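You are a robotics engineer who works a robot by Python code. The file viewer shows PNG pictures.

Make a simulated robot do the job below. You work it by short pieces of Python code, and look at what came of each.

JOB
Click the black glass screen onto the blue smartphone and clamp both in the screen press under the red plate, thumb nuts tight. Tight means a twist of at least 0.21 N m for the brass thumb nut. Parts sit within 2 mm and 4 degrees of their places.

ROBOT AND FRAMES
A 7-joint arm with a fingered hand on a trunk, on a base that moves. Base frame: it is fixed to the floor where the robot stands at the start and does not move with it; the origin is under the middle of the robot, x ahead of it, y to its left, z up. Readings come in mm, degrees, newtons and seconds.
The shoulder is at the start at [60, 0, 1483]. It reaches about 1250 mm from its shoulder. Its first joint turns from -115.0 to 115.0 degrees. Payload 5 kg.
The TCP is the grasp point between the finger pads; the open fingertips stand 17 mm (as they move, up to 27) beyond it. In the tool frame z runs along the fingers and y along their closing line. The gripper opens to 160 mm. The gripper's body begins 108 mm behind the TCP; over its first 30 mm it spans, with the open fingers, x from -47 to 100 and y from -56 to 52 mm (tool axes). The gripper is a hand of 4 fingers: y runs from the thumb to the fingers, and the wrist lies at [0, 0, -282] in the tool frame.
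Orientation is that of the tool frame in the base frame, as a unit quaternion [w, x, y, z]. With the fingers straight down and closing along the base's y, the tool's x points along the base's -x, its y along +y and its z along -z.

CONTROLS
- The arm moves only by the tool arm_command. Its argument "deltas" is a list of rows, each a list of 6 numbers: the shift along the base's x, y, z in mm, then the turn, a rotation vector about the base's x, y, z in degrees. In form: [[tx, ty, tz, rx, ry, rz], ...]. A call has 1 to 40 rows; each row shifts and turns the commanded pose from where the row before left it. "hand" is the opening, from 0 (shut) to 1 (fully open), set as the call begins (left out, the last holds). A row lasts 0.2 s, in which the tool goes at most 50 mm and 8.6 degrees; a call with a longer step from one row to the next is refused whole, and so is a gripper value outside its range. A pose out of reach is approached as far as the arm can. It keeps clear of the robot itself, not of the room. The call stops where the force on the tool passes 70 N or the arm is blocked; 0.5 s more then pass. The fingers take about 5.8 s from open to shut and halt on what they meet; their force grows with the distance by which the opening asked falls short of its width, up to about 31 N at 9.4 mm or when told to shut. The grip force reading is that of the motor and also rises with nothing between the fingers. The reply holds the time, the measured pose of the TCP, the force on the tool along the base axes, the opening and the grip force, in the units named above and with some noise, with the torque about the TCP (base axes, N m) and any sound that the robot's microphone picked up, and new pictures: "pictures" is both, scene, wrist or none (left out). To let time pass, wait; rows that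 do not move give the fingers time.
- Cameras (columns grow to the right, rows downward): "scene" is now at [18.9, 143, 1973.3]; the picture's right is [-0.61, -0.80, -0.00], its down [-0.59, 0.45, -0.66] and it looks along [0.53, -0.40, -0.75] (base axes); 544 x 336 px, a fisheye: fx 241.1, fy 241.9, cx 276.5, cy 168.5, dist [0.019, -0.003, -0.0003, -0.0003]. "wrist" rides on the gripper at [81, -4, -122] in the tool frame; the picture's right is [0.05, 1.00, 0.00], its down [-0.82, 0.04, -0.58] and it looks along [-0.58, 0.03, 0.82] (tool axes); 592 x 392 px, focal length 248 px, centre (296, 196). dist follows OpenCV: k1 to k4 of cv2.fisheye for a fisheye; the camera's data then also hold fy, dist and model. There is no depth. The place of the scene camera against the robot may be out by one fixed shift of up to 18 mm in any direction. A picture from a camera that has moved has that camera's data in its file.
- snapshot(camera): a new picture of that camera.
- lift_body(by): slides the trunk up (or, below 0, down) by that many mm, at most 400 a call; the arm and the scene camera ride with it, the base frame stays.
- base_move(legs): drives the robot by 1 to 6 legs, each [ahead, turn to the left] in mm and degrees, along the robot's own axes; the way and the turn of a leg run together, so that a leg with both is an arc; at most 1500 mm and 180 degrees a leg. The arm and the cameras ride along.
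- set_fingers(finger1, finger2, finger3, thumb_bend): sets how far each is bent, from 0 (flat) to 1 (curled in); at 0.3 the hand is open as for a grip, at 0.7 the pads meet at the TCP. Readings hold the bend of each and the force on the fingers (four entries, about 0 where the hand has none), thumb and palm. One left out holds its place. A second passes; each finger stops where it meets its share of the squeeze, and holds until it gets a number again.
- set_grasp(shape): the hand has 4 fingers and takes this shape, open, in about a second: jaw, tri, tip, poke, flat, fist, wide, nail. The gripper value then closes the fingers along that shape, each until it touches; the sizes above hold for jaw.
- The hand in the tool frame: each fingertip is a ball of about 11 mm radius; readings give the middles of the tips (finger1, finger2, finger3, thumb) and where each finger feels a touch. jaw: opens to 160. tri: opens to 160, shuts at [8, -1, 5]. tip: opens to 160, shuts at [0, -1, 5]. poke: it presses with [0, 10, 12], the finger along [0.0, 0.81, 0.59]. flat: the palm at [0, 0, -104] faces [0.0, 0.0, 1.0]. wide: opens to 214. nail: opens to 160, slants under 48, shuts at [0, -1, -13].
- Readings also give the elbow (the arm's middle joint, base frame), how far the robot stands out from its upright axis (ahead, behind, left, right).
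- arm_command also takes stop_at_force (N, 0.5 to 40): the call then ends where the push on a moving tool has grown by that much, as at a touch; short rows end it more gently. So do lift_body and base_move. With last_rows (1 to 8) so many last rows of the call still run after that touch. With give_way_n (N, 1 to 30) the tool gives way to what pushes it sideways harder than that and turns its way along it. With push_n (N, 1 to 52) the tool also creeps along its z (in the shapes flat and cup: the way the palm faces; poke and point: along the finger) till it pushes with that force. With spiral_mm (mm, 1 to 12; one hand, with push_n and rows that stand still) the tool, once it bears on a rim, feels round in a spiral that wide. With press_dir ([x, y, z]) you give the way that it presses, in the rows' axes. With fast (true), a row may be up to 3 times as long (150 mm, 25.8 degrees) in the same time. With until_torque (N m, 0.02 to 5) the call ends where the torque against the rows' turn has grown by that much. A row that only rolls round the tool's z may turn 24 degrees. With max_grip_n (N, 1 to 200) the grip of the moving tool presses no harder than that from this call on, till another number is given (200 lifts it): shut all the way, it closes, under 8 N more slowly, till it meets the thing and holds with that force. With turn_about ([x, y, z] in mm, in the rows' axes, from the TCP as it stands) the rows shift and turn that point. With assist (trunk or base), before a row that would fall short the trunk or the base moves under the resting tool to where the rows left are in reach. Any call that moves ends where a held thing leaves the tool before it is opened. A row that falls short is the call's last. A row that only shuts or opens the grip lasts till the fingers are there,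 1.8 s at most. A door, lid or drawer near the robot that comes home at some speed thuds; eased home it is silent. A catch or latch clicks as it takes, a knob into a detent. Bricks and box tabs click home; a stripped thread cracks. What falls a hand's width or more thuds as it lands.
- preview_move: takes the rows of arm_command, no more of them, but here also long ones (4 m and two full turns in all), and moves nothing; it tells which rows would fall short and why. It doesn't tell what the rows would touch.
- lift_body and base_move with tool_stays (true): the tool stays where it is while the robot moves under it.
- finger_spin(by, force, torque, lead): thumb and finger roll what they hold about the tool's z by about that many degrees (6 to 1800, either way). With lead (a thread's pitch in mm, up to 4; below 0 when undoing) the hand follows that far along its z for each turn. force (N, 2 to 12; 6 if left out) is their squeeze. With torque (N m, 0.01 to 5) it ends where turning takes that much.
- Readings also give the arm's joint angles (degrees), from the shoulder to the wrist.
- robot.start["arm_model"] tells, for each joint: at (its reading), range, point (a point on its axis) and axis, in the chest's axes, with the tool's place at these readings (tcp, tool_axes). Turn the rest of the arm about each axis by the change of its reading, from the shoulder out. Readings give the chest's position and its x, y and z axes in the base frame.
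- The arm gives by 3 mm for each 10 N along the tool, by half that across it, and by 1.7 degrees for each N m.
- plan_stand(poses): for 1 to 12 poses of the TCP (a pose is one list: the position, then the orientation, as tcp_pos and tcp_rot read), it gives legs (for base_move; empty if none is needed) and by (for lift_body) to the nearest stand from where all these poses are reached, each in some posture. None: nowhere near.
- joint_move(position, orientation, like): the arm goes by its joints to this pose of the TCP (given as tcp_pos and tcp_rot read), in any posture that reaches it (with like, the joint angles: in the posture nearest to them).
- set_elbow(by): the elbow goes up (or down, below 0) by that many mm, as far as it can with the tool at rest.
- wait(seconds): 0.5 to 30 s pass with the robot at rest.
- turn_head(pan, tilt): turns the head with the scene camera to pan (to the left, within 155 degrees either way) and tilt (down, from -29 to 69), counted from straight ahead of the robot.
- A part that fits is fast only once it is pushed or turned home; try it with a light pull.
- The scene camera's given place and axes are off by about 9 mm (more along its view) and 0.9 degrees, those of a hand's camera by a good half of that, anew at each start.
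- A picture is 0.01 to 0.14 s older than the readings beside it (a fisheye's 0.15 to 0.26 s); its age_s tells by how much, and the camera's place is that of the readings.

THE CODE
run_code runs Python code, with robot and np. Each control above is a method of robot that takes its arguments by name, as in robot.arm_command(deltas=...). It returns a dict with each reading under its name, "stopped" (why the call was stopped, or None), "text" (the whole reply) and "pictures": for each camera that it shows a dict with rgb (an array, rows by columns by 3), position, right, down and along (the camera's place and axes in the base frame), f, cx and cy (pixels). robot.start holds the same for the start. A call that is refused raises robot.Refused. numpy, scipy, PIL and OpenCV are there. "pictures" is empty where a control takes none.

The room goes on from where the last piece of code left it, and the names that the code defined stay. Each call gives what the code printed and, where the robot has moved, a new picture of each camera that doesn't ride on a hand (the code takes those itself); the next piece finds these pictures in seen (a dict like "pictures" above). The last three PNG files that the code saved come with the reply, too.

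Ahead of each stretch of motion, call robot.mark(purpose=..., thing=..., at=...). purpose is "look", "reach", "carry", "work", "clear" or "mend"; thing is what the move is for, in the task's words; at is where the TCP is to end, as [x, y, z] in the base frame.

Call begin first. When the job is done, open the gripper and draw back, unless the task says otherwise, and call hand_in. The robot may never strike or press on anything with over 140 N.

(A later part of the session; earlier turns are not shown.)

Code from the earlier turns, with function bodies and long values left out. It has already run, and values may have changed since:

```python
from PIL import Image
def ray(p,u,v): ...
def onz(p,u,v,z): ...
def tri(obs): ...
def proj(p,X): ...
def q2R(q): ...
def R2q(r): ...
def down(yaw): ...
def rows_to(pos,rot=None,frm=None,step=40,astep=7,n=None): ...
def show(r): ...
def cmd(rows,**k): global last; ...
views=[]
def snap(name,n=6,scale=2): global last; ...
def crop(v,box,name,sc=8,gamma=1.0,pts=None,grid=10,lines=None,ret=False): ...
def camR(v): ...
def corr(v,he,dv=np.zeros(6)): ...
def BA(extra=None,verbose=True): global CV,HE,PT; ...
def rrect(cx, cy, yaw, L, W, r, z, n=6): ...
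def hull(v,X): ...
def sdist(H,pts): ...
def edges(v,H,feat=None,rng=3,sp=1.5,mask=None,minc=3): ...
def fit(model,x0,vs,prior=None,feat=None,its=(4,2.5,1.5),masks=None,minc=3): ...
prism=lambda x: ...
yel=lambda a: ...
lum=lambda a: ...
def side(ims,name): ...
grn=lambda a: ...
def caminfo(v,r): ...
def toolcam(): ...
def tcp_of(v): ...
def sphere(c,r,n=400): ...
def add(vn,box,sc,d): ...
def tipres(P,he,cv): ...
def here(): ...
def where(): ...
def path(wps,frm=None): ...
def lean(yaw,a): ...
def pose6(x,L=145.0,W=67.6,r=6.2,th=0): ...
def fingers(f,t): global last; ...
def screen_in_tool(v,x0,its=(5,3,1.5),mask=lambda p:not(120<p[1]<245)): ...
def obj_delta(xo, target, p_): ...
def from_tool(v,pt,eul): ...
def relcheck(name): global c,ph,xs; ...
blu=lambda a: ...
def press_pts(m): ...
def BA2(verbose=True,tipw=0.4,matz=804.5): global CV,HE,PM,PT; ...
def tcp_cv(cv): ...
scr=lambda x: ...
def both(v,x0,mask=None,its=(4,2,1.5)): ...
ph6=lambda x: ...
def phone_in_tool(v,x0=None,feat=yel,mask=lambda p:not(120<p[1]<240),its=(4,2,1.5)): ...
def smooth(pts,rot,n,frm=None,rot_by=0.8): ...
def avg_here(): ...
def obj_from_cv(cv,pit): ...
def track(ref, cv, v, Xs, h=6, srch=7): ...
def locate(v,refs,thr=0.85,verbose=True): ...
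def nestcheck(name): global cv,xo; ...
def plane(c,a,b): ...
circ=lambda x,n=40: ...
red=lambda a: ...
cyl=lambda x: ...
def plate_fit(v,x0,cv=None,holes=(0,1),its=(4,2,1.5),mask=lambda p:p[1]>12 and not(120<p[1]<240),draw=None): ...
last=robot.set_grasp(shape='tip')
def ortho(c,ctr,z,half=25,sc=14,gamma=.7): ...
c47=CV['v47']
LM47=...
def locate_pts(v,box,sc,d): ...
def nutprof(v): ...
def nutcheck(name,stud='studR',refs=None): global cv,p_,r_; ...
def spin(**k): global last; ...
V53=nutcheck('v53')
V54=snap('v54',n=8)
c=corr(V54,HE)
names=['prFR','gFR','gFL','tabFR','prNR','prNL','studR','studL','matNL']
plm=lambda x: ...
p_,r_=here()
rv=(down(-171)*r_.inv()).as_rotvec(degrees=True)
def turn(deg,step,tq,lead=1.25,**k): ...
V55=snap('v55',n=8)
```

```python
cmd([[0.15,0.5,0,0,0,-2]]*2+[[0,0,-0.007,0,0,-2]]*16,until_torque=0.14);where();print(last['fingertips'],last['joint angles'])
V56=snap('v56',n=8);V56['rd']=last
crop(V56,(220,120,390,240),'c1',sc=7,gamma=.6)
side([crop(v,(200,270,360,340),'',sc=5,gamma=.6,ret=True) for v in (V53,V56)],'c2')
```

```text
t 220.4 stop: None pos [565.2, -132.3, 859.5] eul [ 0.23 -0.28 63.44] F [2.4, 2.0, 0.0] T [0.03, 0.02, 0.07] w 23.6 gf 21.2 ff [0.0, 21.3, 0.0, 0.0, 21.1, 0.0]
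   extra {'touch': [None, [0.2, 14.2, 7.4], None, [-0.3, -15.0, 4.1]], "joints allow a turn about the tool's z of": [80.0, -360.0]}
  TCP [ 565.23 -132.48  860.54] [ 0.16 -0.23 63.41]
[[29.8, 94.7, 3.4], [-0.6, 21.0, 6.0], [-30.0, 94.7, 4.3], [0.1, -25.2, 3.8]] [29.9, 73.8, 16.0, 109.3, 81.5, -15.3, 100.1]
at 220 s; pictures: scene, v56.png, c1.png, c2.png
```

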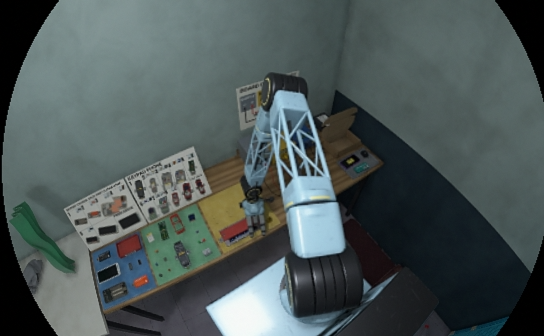

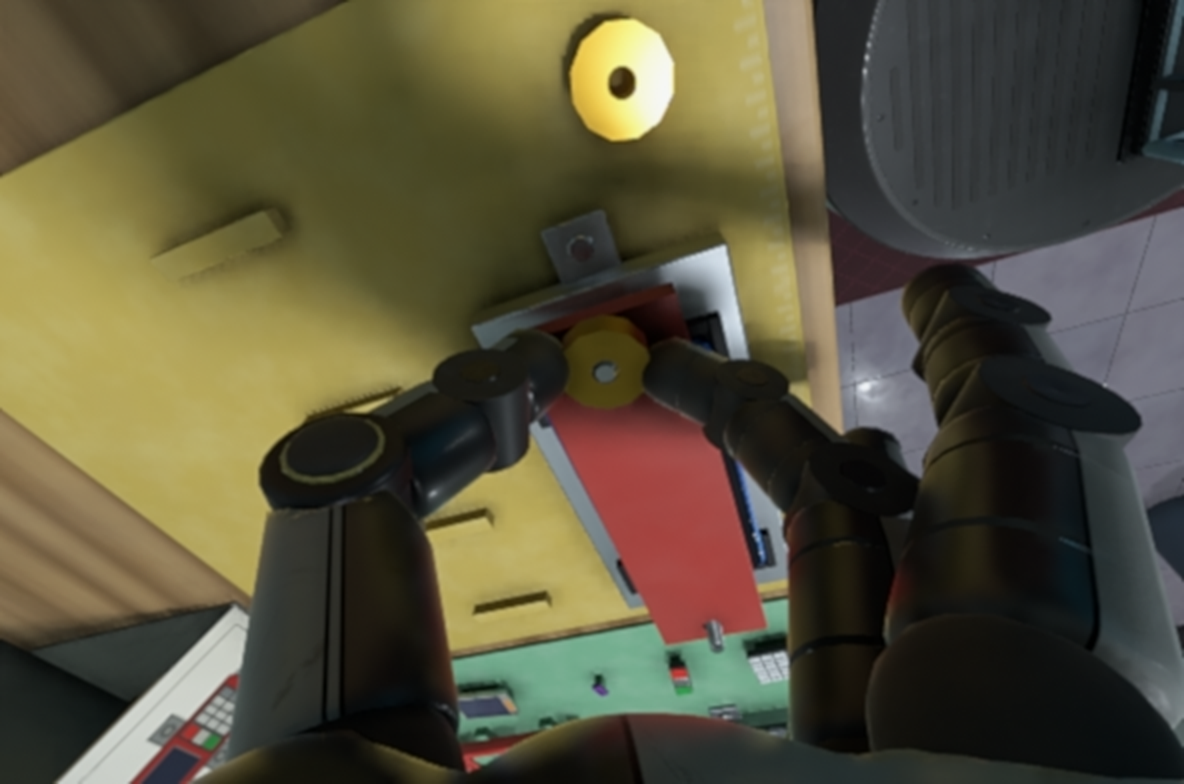

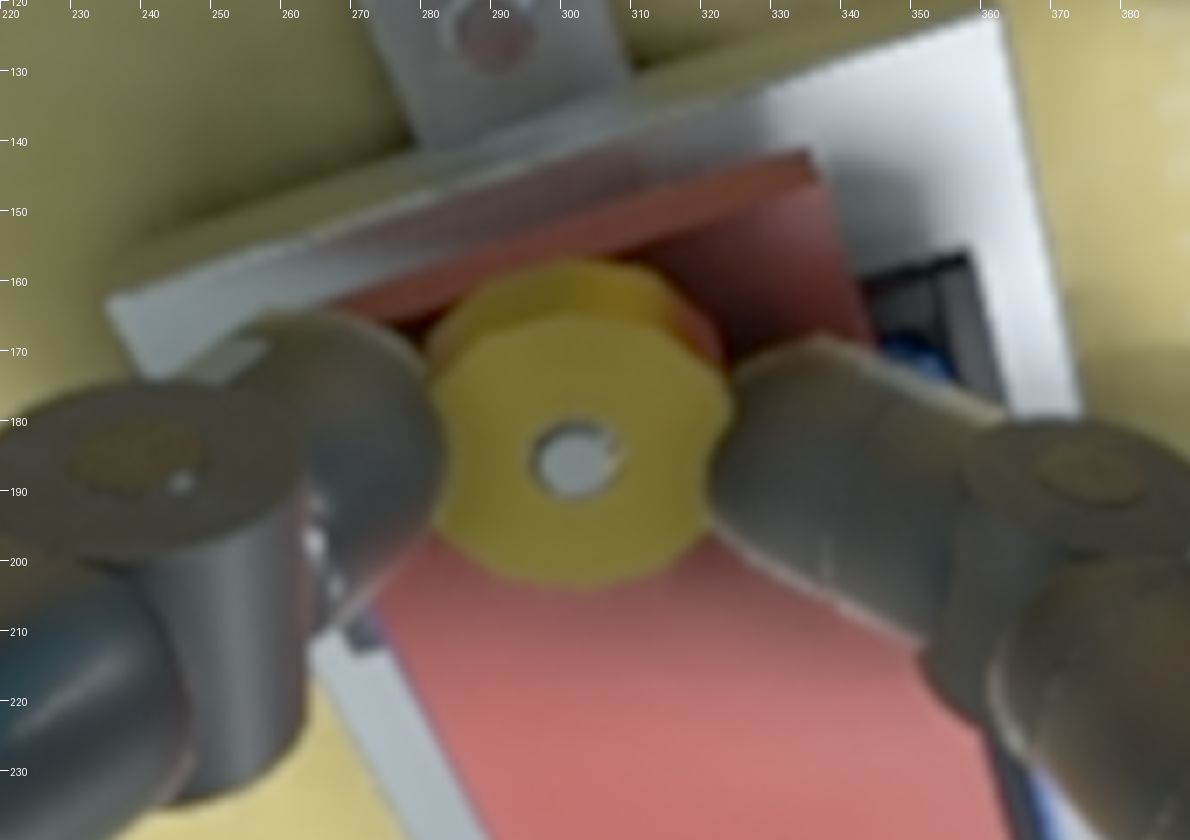

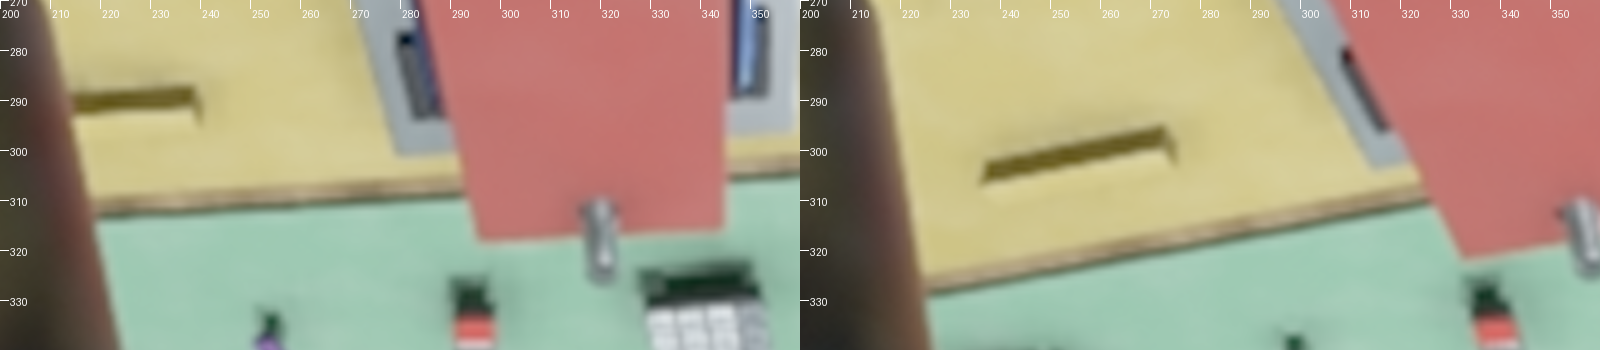

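```python
cmd([[0.15,0.15,0,0,0,-3]]*2+[[0,0,-0.01,0,0,-3]]*18,until_torque=0.16);where();print(last['fingertips'],last['joint angles'])
V57=snap('v57',n=8);V57['rd']=last
crop(V57,(220,120,390,240),'c1',sc=7,gamma=.6)
```

```text
t 224.6 stop: None pos [566.3, -132.9, 858.8] eul [0.12 0.11 3.32] F [5.3, 3.6, -0.9] T [0.07, 0.02, 0.08] w 22.2 gf 22.3 ff [0.0, 24.8, 0.0, 0.1, 20.0, 0.0]
   extra {'touch': [None, [-0.2, 13.8, 6.9], None, [0.0, -15.1, 4.5]], "joints allow a turn about the tool's z of": [20.0, -360.0]}
  TCP [ 565.57 -132.92  860.36] [0.12 0.03 3.16]
[[30.8, 93.0, 3.2], [-0.6, 21.0, 6.0], [-29.8, 94.6, 5.2], [0.1, -25.2, 3.8]] [37.9, 76.6, 24.7, 109.2, 79.9, -24.3, 156.0]
at 225 s; pictures: scene, v57.png, c1.png
```

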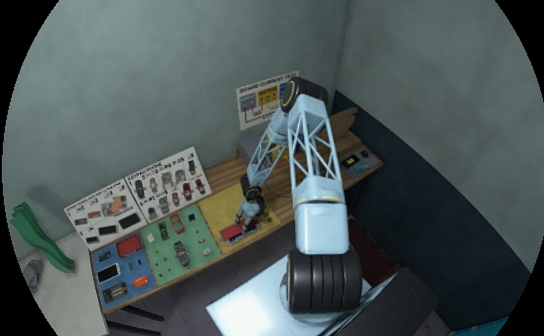

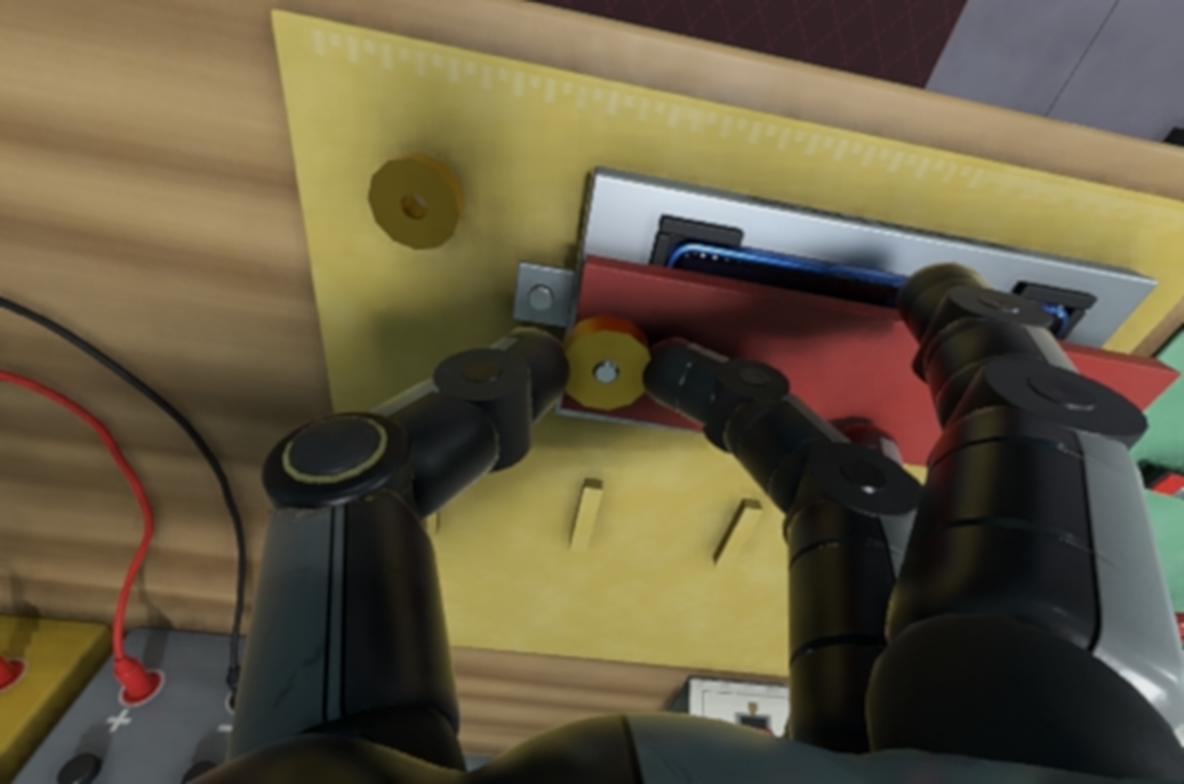

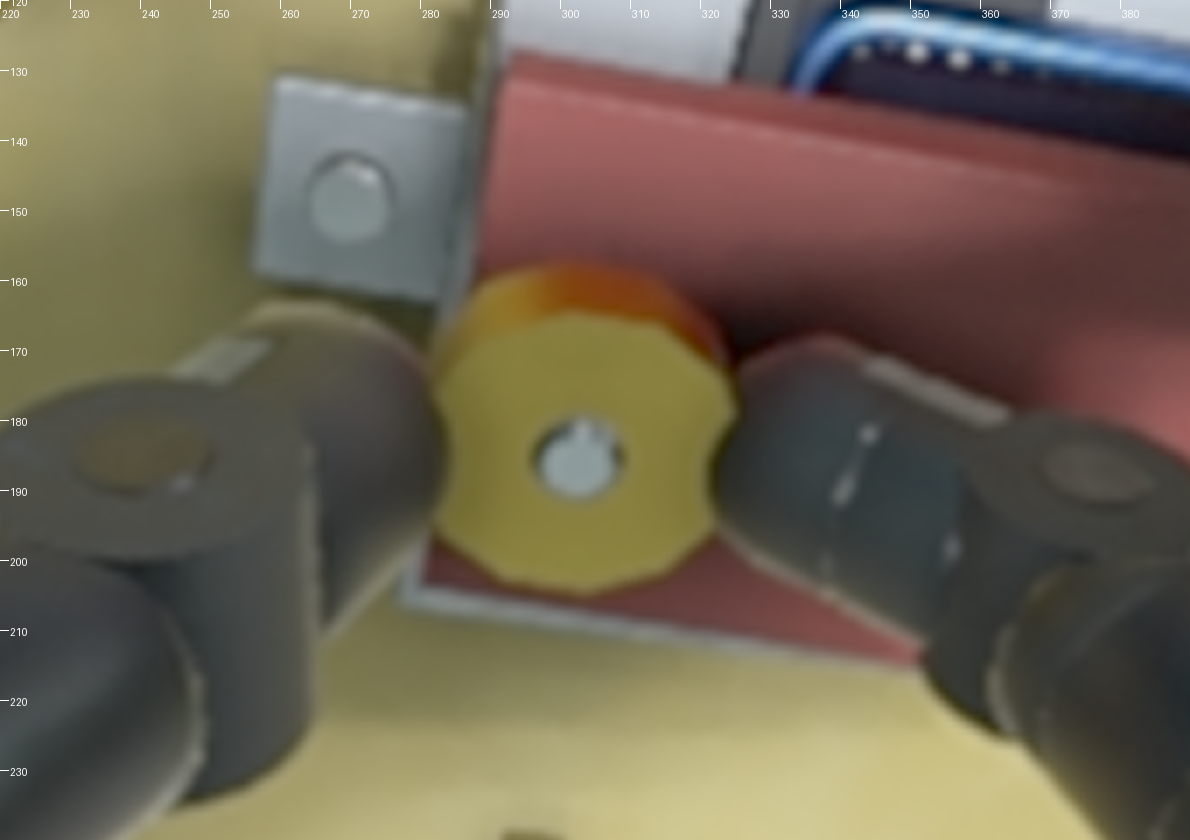

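```python
c=corr(V57,HE)
names=['prNR','gNR','gNL','prNL','tabNR','nutA','matNR','studR','prFR']
crop(V57,(260,70,592,240),'c1',sc=4.8,gamma=.6,pts=[proj(c,PT[n])[0] for n in names],lines=[hull(c,plm([571.3,-41.9,841.4,0,0,-4]))],grid=20)
c=corr(V56,HE)
crop(V56,(290,260,410,340),'c2',sc=10,gamma=.6,pts=[proj(c,PT[n])[0] for n in ('studL','prNL','prFL','gNL','gFL')],lines=[hull(c,plm([571.3,-41.9,841.4,0,0,-4]))],grid=20)
c=corr(V53,HE)
crop(V53,(260,260,380,340),'c3',sc=10,gamma=.6,pts=[proj(c,PT[n])[0] for n in ('studL','prNL','prFL','gNL','gFL')],lines=[hull(c,plm([571.3,-41.9,841.4,0,0,-4]))],grid=20)
```

```text
at 225 s; pictures: c1.png, c2.png, c3.png
```

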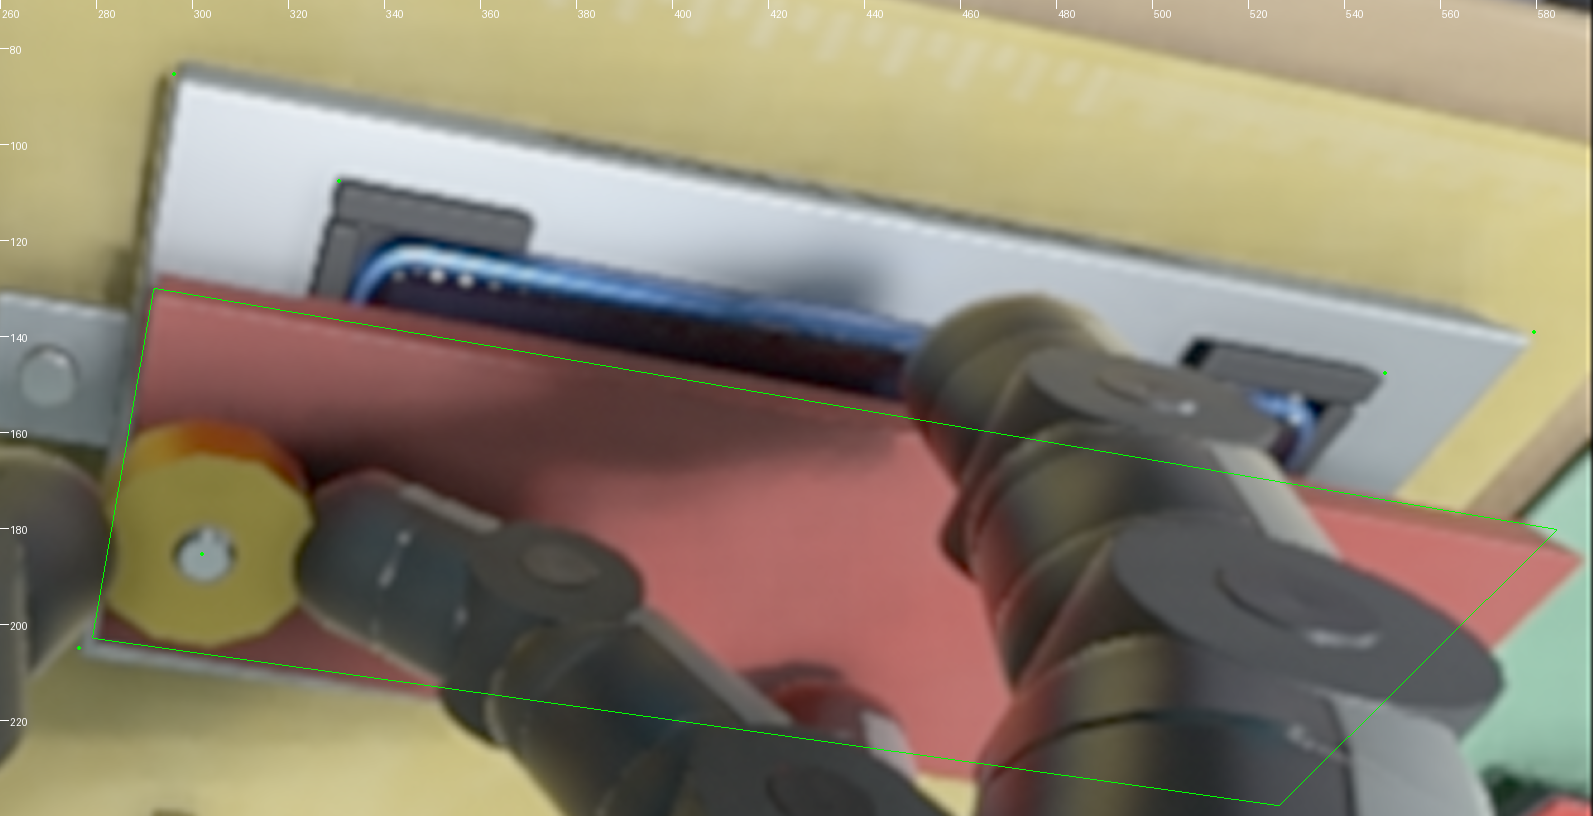

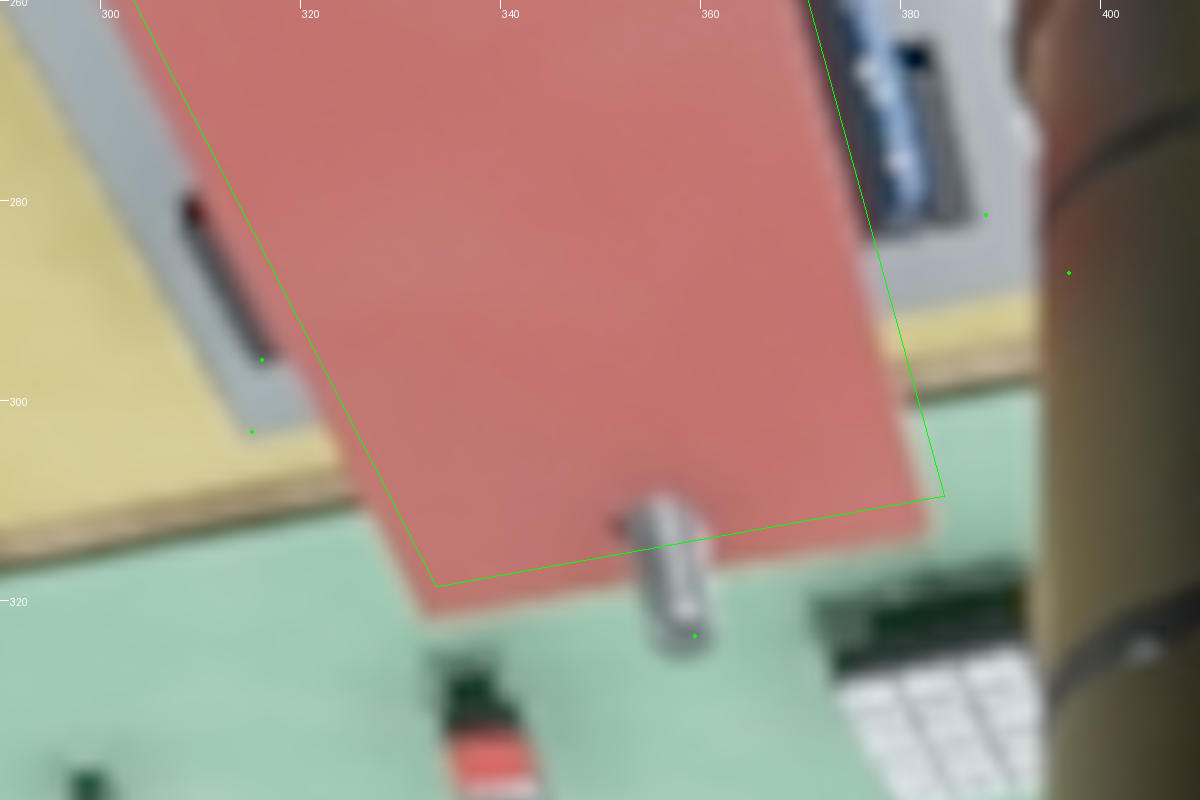

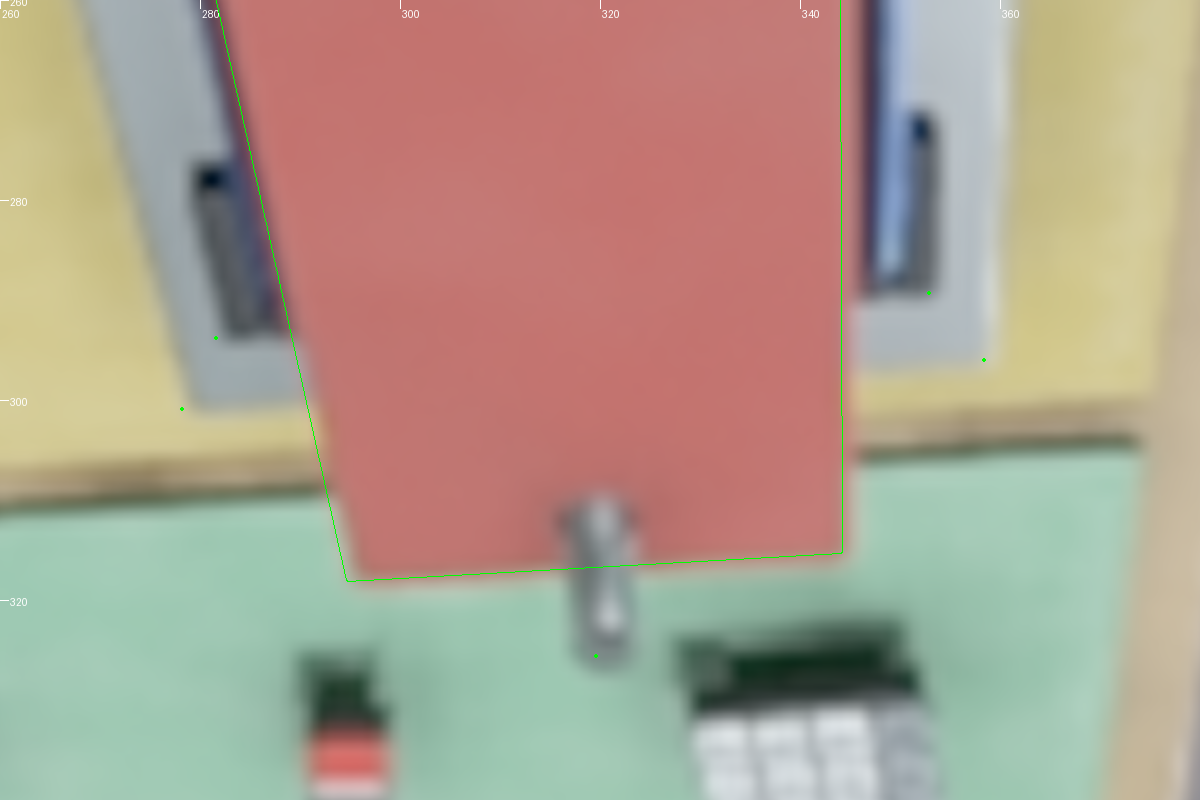

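```python
import inspect
robot.mark(purpose='mend',thing='first brass thumb nut (ease back so that the red plate lies level)',at=[565.5,-133.2,860.2])
deg=186;n=9;s=deg/n
cmd([[0,0,1.25*s/360,0,0,s]]*n);where();print(last['fingertips'],last['joint angles'])
V60=snap('V60',n=8)
print([v['name'] for v in views][-10:])
```

```text
t 226.9 stop: None pos [564.9, -132.4, 860.0] eul [  -0.11    0.01 -170.13] F [-1.0, -2.4, 0.0] T [-0.03, 0.01, -0.03] w 22.4 gf 22.3 ff [0.1, 22.0, 0.1, 0.0, 19.7, 0.0]
   extra {'touch': [None, [0.4, 14.4, 5.8], None, [-0.4, -15.0, 3.9]], "joints allow a turn about the tool's z of": [220.0, -350.0]}
  TCP [ 563.86 -134.13  860.43] [  -0.13    0.04 -170.05]
[[30.8, 93.0, 3.2], [-0.6, 21.0, 6.0], [-29.8, 94.6, 5.2], [0.1, -25.2, 3.8]] [15.9, 71.6, 1.1, 109.4, 40.6, -1.4, 24.0]
['v49', 'v50', 'v51', 'v52', 'v53', 'v54', 'v55', 'v56', 'v57', 'V60']
at 227 s; pictures: scene, V60.png
```

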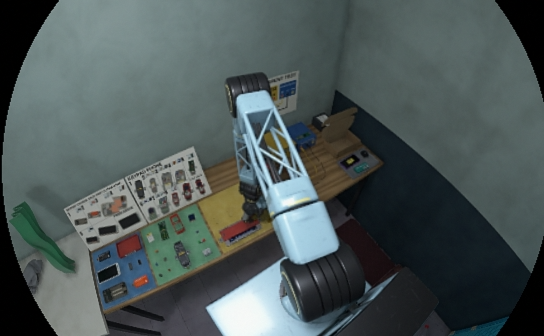

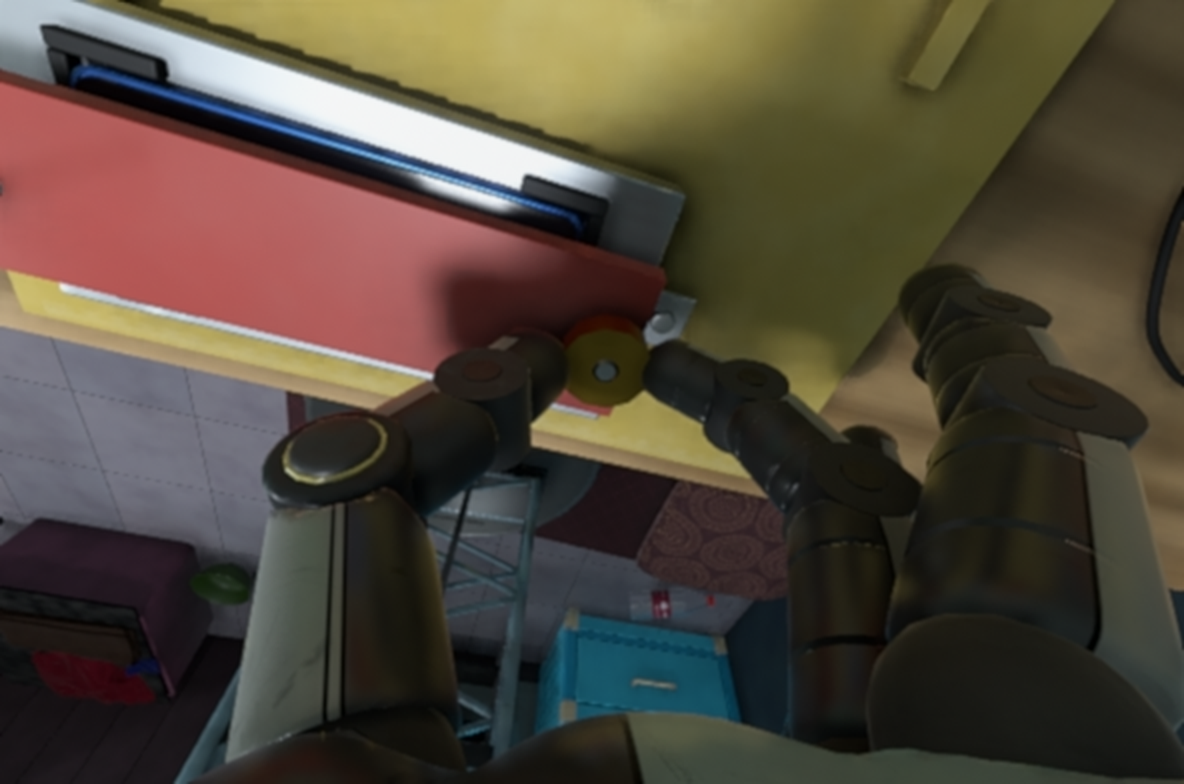

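```python
v54=[v for v in views if v['name']=='v54'][0]
def pair(va,vb,box,name,sc=6,gamma=.7):
    a=crop(va,box,'',sc=sc,gamma=gamma,ret=True);b=crop(vb,box,'',sc=sc,gamma=gamma,ret=True)
    im=Image.new('RGB',(a.width,a.height*2));im.paste(a,(0,0));im.paste(b,(0,a.height));im.save(name+'.png')
pair(v54,V60,(0,0,180,80),'c1',sc=6)
pair(v54,V60,(200,80,380,215),'c2',sc=5)
print(v54.get('tcp'),V60.get('tcp'))
print(PT)
```

```text
None None
{'matNR': array([ 482.33, -242.49,  803.94]), 'matFR': array([ 840.5 , -267.6 ,  804.03]), 'matFL': array([864.09,  74.67, 803.95]), 'nutA': array([ 530.61, -201.1 ,  819.05]), 'nutB': array([ 599.3 , -212.46,  819.01]), 'holeR': array([ 801.29, -184.27,  818.  ]), 'holeL': array([808.38,  -0.5 , 818.01]), 'plFR': array([ 829.13, -196.75,  818.  ]), 'plFL': array([837.14,  10.06, 817.99]), 'orNR': array([678.87, -34.16, 819.61]), 'orFR': array([719.06, -35.19, 819.63]), 'scN1': array([672.66, -61.83, 819.25]), 'scF1': array([724.85, -62.77, 819.24]), 'scN2': array([673.45, -20.34, 819.28]), 'scF2': array([725.41, -21.08, 819.27]), 'scF3': array([725.83,  19.21, 819.26]), 'boltR': array([ 563.11, -158.01,  809.99]), 'studL': array([577.82,  50.22, 857.03]), 'prNL': array([529.28,  66.22, 817.44]), 'padNL': array([541.27,  34.96, 818.62]), 'giNL': array([539.98,  36.64, 823.71]), 'gNL': array([535.8 ,  41.45, 823.71]), 'tabNL': array([568.48,  85.71, 807.46]), 'prFL': array([628.12,  59.32, 817.44]), 'padFL': array([611.89,  30.02, 818.62]), 'giFL': array([613.41,  31.51, 823.71]), 'gFL': array([618.21,  35.69, 823.71]), 'tabFL': array([592.01,  84.07, 807.46]), 'studR': array([ 564.99, -133.45,  857.03]), 'prNR': array([ 514.69, -142.55,  817.44]), 'padNR': array([ 530.92, -113.25,  818.62]), 'giNR': array([ 529.4 , -114.74,  823.71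]), 'gNR': array([ 524.6 , -118.92,  823.71]), 'tabNR': array([ 550.8 , -167.3 ,  807.46]), 'prFR': array([ 613.53, -149.45,  817.44]), 'padFR': array([ 601.54, -118.19,  818.62]), 'giFR': array([ 602.83, -119.87,  823.71]), 'gFR': array([ 607.01, -124.68,  823.71]), 'tabFR': array([ 574.34, -168.94,  807.46])}
at 227 s; pictures: c1.png, c2.png
```

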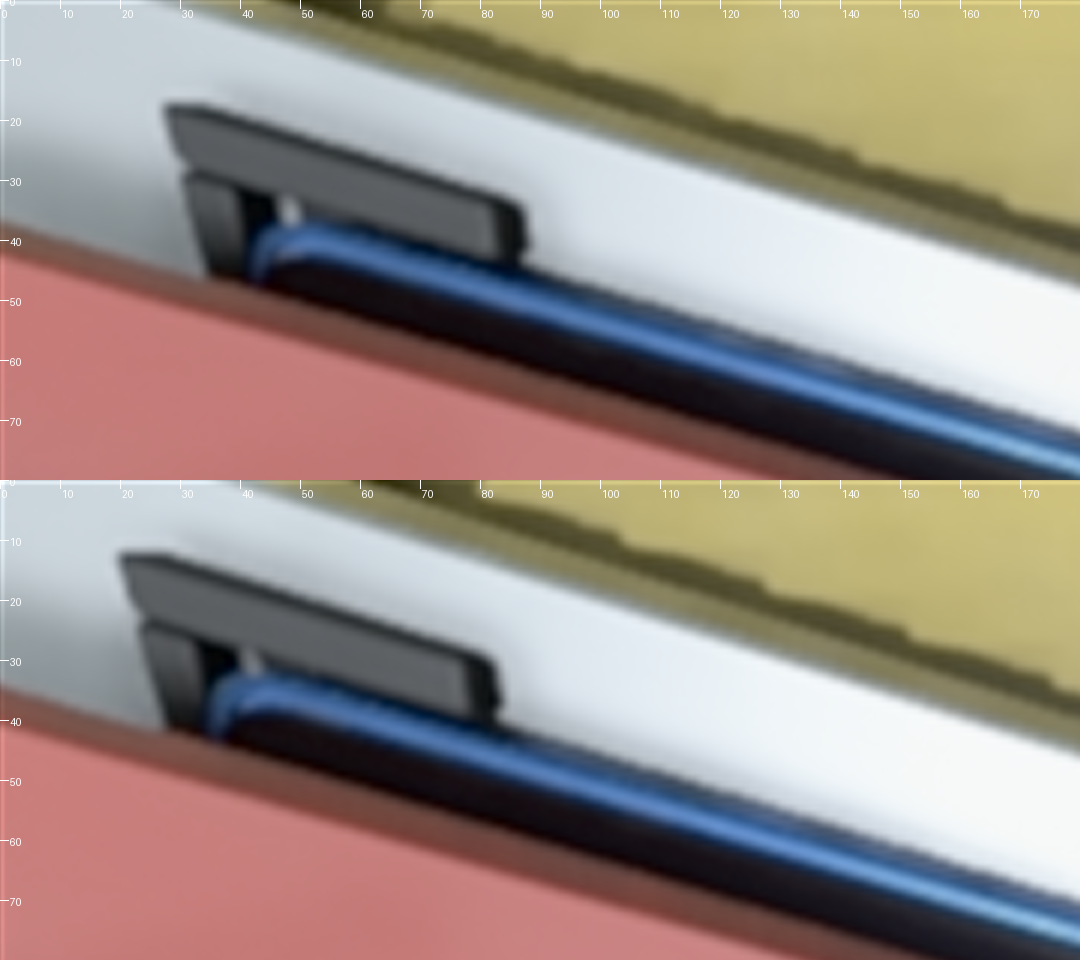

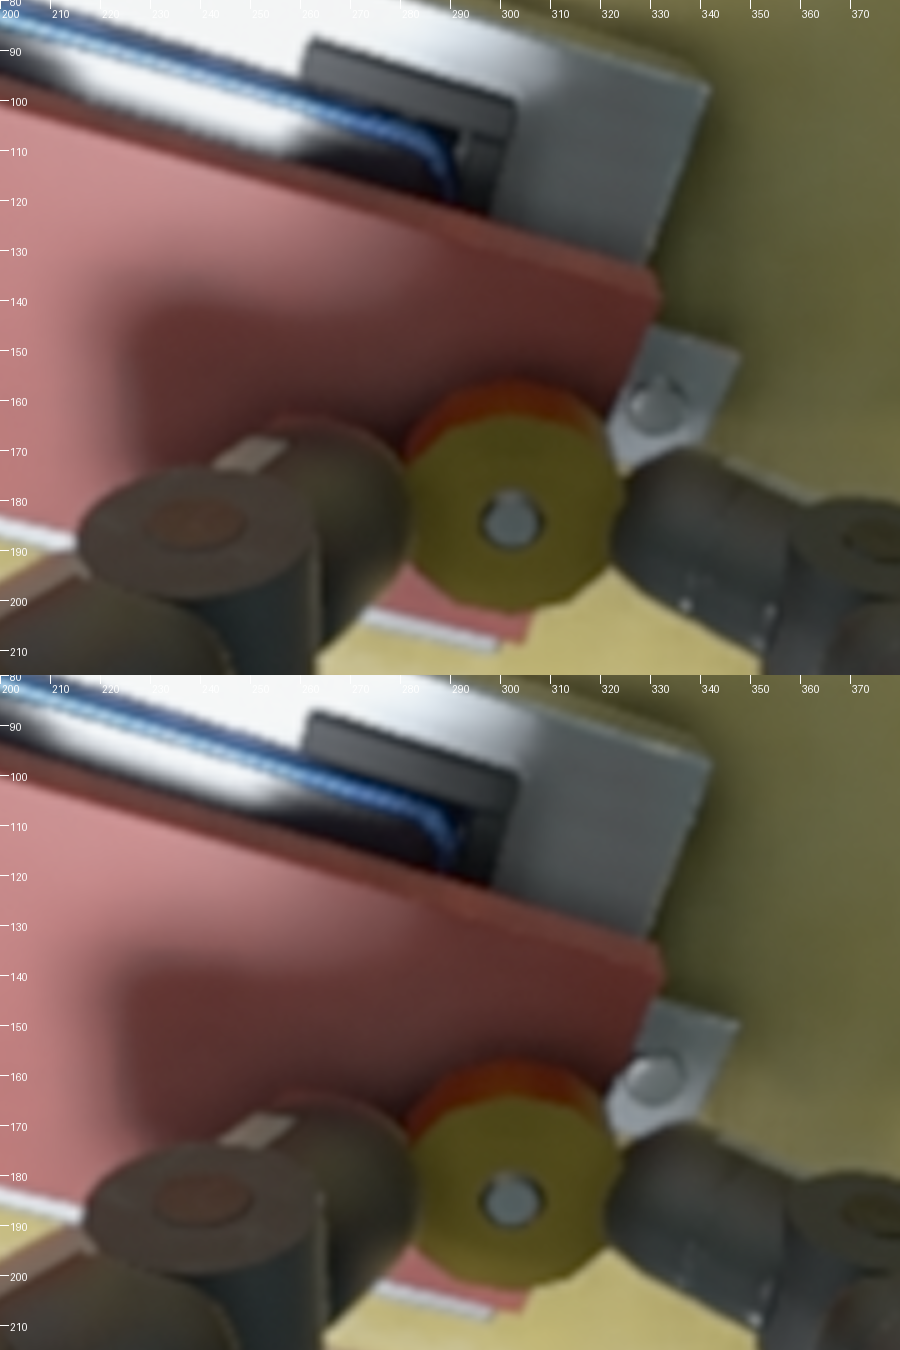

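```python
cv=locate_pts(V60,(0,0),1,{'gFL':(19.8,12.2),'gFR':(303.6,101.0),'prFR':(342.6,97.3),'tabFR':(347.8,149.9)})
L=plm([571.3,-41.9,841.4,0,0,-4])
crop(V60,(0,0,380,230),'c1',sc=3,gamma=.7,lines=[proj(cv,L)],pts=proj(cv,np.array(list(PT.values()))),grid=20)
```

```text
locate [ 0.72  0.16  0.19  0.02 -0.03 -0.11] [0.16 0.3  0.22 0.04]
at 227 s; pictures: c1.png
```

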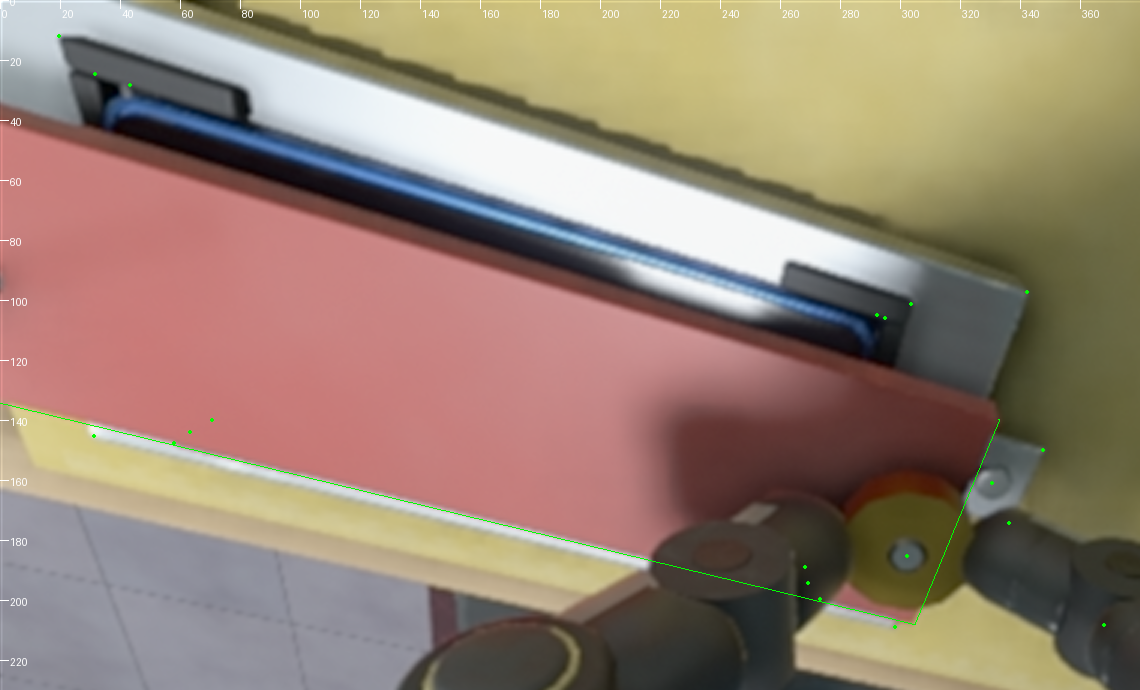

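```python
robot.mark(purpose='clear',thing='first brass thumb nut',at=[565,-134,882])
cmd([[0,0,0,0,0,0]],hand=0.28)
p0=np.array([565.1,-133.4,860.2]);r0=avg_here()[1]
cmd([[0,0,3,0,0,0],[0,0,8,0,0,0],[0,0,11,0,0,2]])
robot.mark(purpose='reach',thing='second brass thumb nut',at=[530.6,-201.1,823])
p1,r1=avg_here()
rows=smooth([[555,-155,887],[536,-192,880],[530.8,-200.8,852]],down(-107),14,frm=(p1,r1),rot_by=0.9)
print(np.abs(np.array(rows)).max(0))
cmd(rows);where()
V61=snap('V61',n=8)
cv=locate(V61,[(c47,LM47)]);p_,r_=tcp_cv(cv);print(p_,'nut in tool',r_.inv().apply(PT['nutA']-p_))
```

```text
t 228.6 stop: None pos [566.5, -131.7, 861.5] eul [   0.01    0.11 -170.94] F [0.0, -0.7, 0.4] T [-0.02, -0.02, -0.02] w 43.9 gf 0.1 ff [0.1, 0.0, 0.1, 0.0, 0.1, 0.0]
   extra {'mean force': [-0.84, -0.82, -0.6], "joints allow a turn about the tool's z of": [220.0, -350.0]}
t 229.7 stop: None pos [563.9, -132.1, 884.6] eul [  -0.09    0.24 -168.98] F [0.4, 0.4, 0.9] T [0.02, -0.01, 0.01] w 44.2 gf 0.0 ff [0.0, 0.0, 0.0, 0.1, 0.0, 0.1]
   extra {"joints allow a turn about the tool's z of": [210.0, -330.0]}
[ 5.57 10.78  7.9   0.02  0.    7.69]
t 232.7 stop: None pos [530.6, -200.7, 851.7] eul [  -0.07   -0.09 -107.15] F [0.0, 0.2, -0.5] T [-0.01, 0.01, -0.01] w 44.2 gf 0.0 ff [0.0, 0.1, 0.0, 0.0, 0.0, 0.0]
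   extra {"joints allow a turn about the tool's z of": [290.0, -280.0]}
  TCP [ 530.16 -202.04  850.76] [   0.04   -0.11 -107.13]
locate [ 0.07  0.65  1.01  0.01 -0.02 -0.05] res [0.12 0.1  0.35 0.14 0.34 0.13]
[ 530.21 -201.35  851.75] nut in tool [ 0.41  0.28 32.7 ]
at 233 s; pictures: scene, V61.png
```

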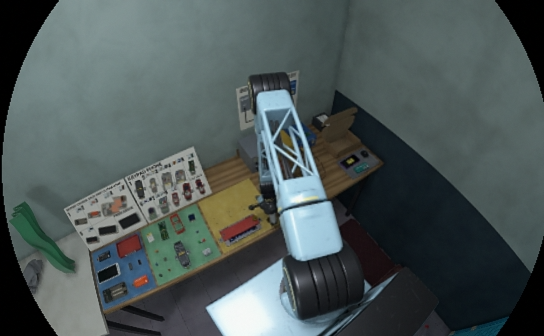

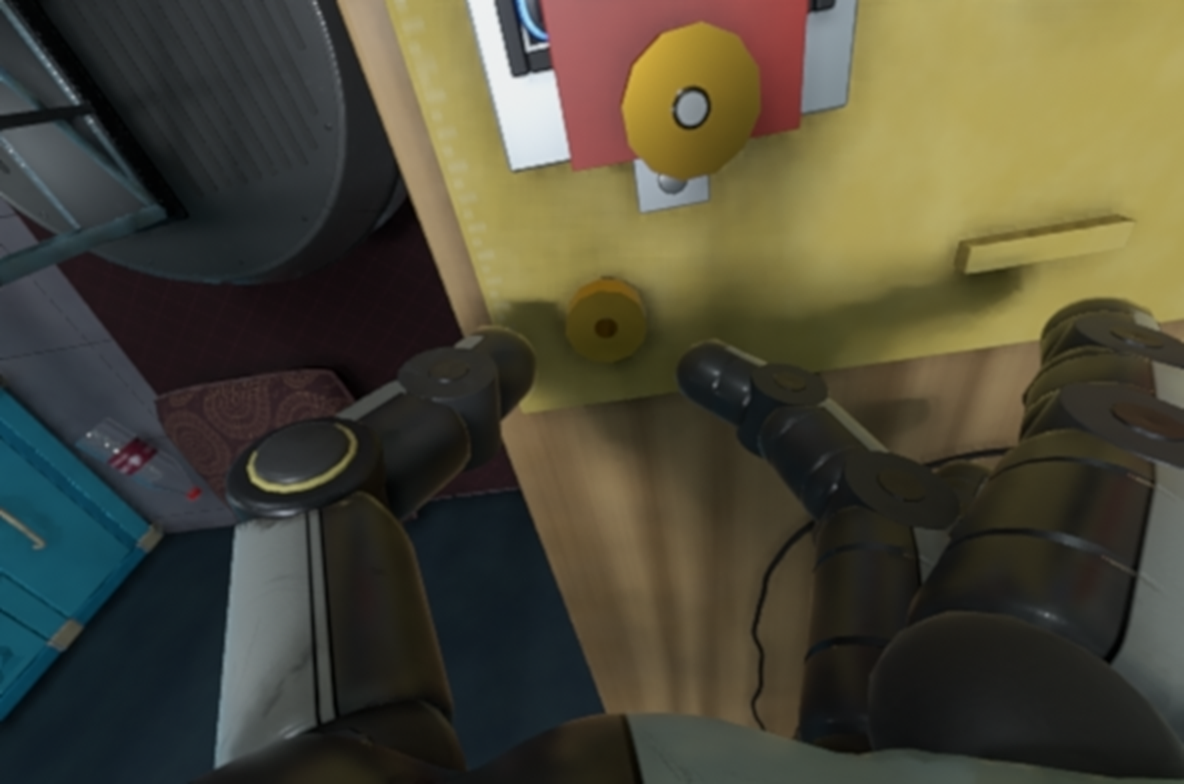

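```python
cmd([[0.1,0.1,-5,0,0,0],[0.1,0.1,-8,0,0,0],[0,0,-7,0,0,0],[0,0,-4,0,0,0],[0,0,-2,0,0,0]]);where()
cmd([[0,0,-0.8,0,0,0]]*5,stop_at_force=2.5);where()
V62=snap('V62',n=8)
cv=locate(V62,[(c47,LM47)]);p_,r_=tcp_cv(cv);print(p_,'nut in tool',r_.inv().apply(PT['nutA']-p_))
```

```text
t 234.1 stop: None pos [530.3, -201.7, 826.2] eul [  -0.07   -0.09 -107.15] F [0.4, -0.7, -0.4] T [-0.02, 0.01, 0.02] w 44.2 gf 0.0 ff [0.0, 0.1, 0.1, 0.0, 0.1, 0.0]
   extra {"joints allow a turn about the tool's z of": [290.0, -280.0]}
  TCP [ 531.12 -199.68  826.37] [  -0.09    0.02 -107.17]
t 235.8 stop: stopped in row 5: the force on the tool changed by as much as was asked; the commanded pose now lies on the row's line, as far along as the tool got pos [532.2, -199.6, 822.8] eul [  -0.07   -0.09 -107.15] F [0.2, -0.9, -0.2] T [-0.02, 0.0, 0.0] w 43.9 gf 0.1 ff [0.1, 0.0, 0.0, 0.1, 0.1, 0.0]
   extra {"joints allow a turn about the tool's z of": [290.0, -280.0], 'stopped in row 5': "the force on the tool changed by as much as was asked; the commanded pose now lies on the row's line, as far along as the tool got"}
  TCP [ 531.71 -200.5   823.16] [  -0.07   -0.19 -107.19]
locate [-0.26 -0.11 -0.11  0.02 -0.01 -0.06] res [0.13 0.37 0.23 0.19]
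[ 531.39 -200.54  823.01] nut in tool [-0.75 -0.57  3.97]
at 236 s; pictures: scene, V62.png
```

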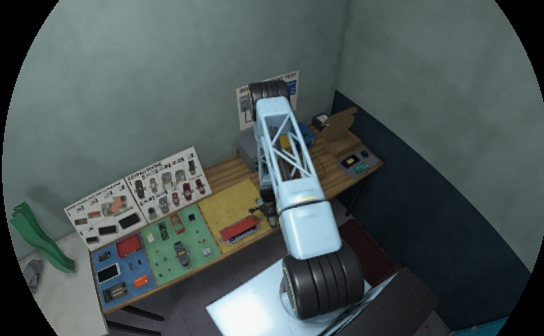

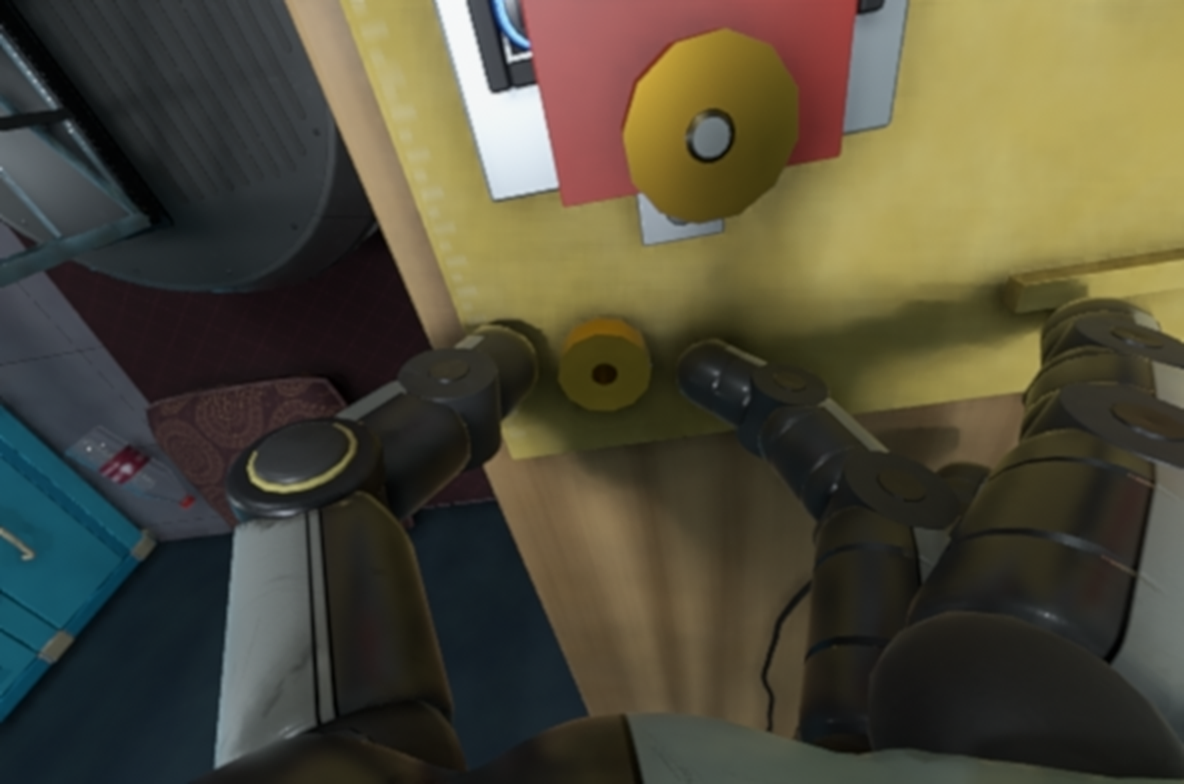

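```python
cmd([[0,0,0,0,0,0]],hand=0,max_grip_n=12);print(last['fingertips'])
if last['grip_force']<9: cmd([[0,0,0,0,0,0]]*3);print(last['fingertips'])
if 18<last['gripper_width']<30:
    robot.mark(purpose='carry',thing='second brass thumb nut',at=[578,50.2,865])
    cmd([[0,0,2,0,0,0],[0,0,5,0,0,0],[0,0,8,0,0,0]]);where();print(last['fingertips'])
V63=snap('V63',n=8)
crop(V63,(220,120,390,240),'c1',sc=7,gamma=.6)
```

```text
t 237.5 stop: None pos [532.3, -199.6, 822.7] eul [  -0.07   -0.09 -107.15] F [-0.5, 1.0, 0.6] T [-0.01, 0.01, 0.01] w 24.9 gf 12.3 ff [0.0, 10.4, 0.0, 0.0, 10.7, 0.1]
   extra {'mean force': [-0.19, 0.31, 0.48], 'touch': [None, [-0.7, 14.7, 5.5], None, [2.1, -15.7, 5.4]], "joints allow a turn about the tool's z of": [290.0, -280.0]}
[[30.1, 110.7, -4.1], [0.3, 22.3, 5.6], [-30.1, 109.7, -3.0], [-0.5, -25.2, 4.4]]
t 238.6 stop: None pos [531.4, -199.3, 837.5] eul [   0.02   -0.16 -107.15] F [-0.6, -0.8, -1.3] T [-0.05, -0.01, -0.01] w 25.0 gf 11.9 ff [0.0, 10.8, 0.0, 0.1, 10.8, 0.0]
   extra {'touch': [None, [-0.6, 13.5, 5.2], None, [2.0, -15.5, 4.0]], "joints allow a turn about the tool's z of": [290.0, -280.0]}
  TCP [ 530.39 -199.93  836.43] [   0.11   -0.09 -107.15]
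[[29.8, 94.8, 4.2], [0.3, 22.3, 5.6], [-29.7, 97.2, 4.2], [-0.5, -25.2, 4.4]]
at 239 s; pictures: scene, V63.png, c1.png
```

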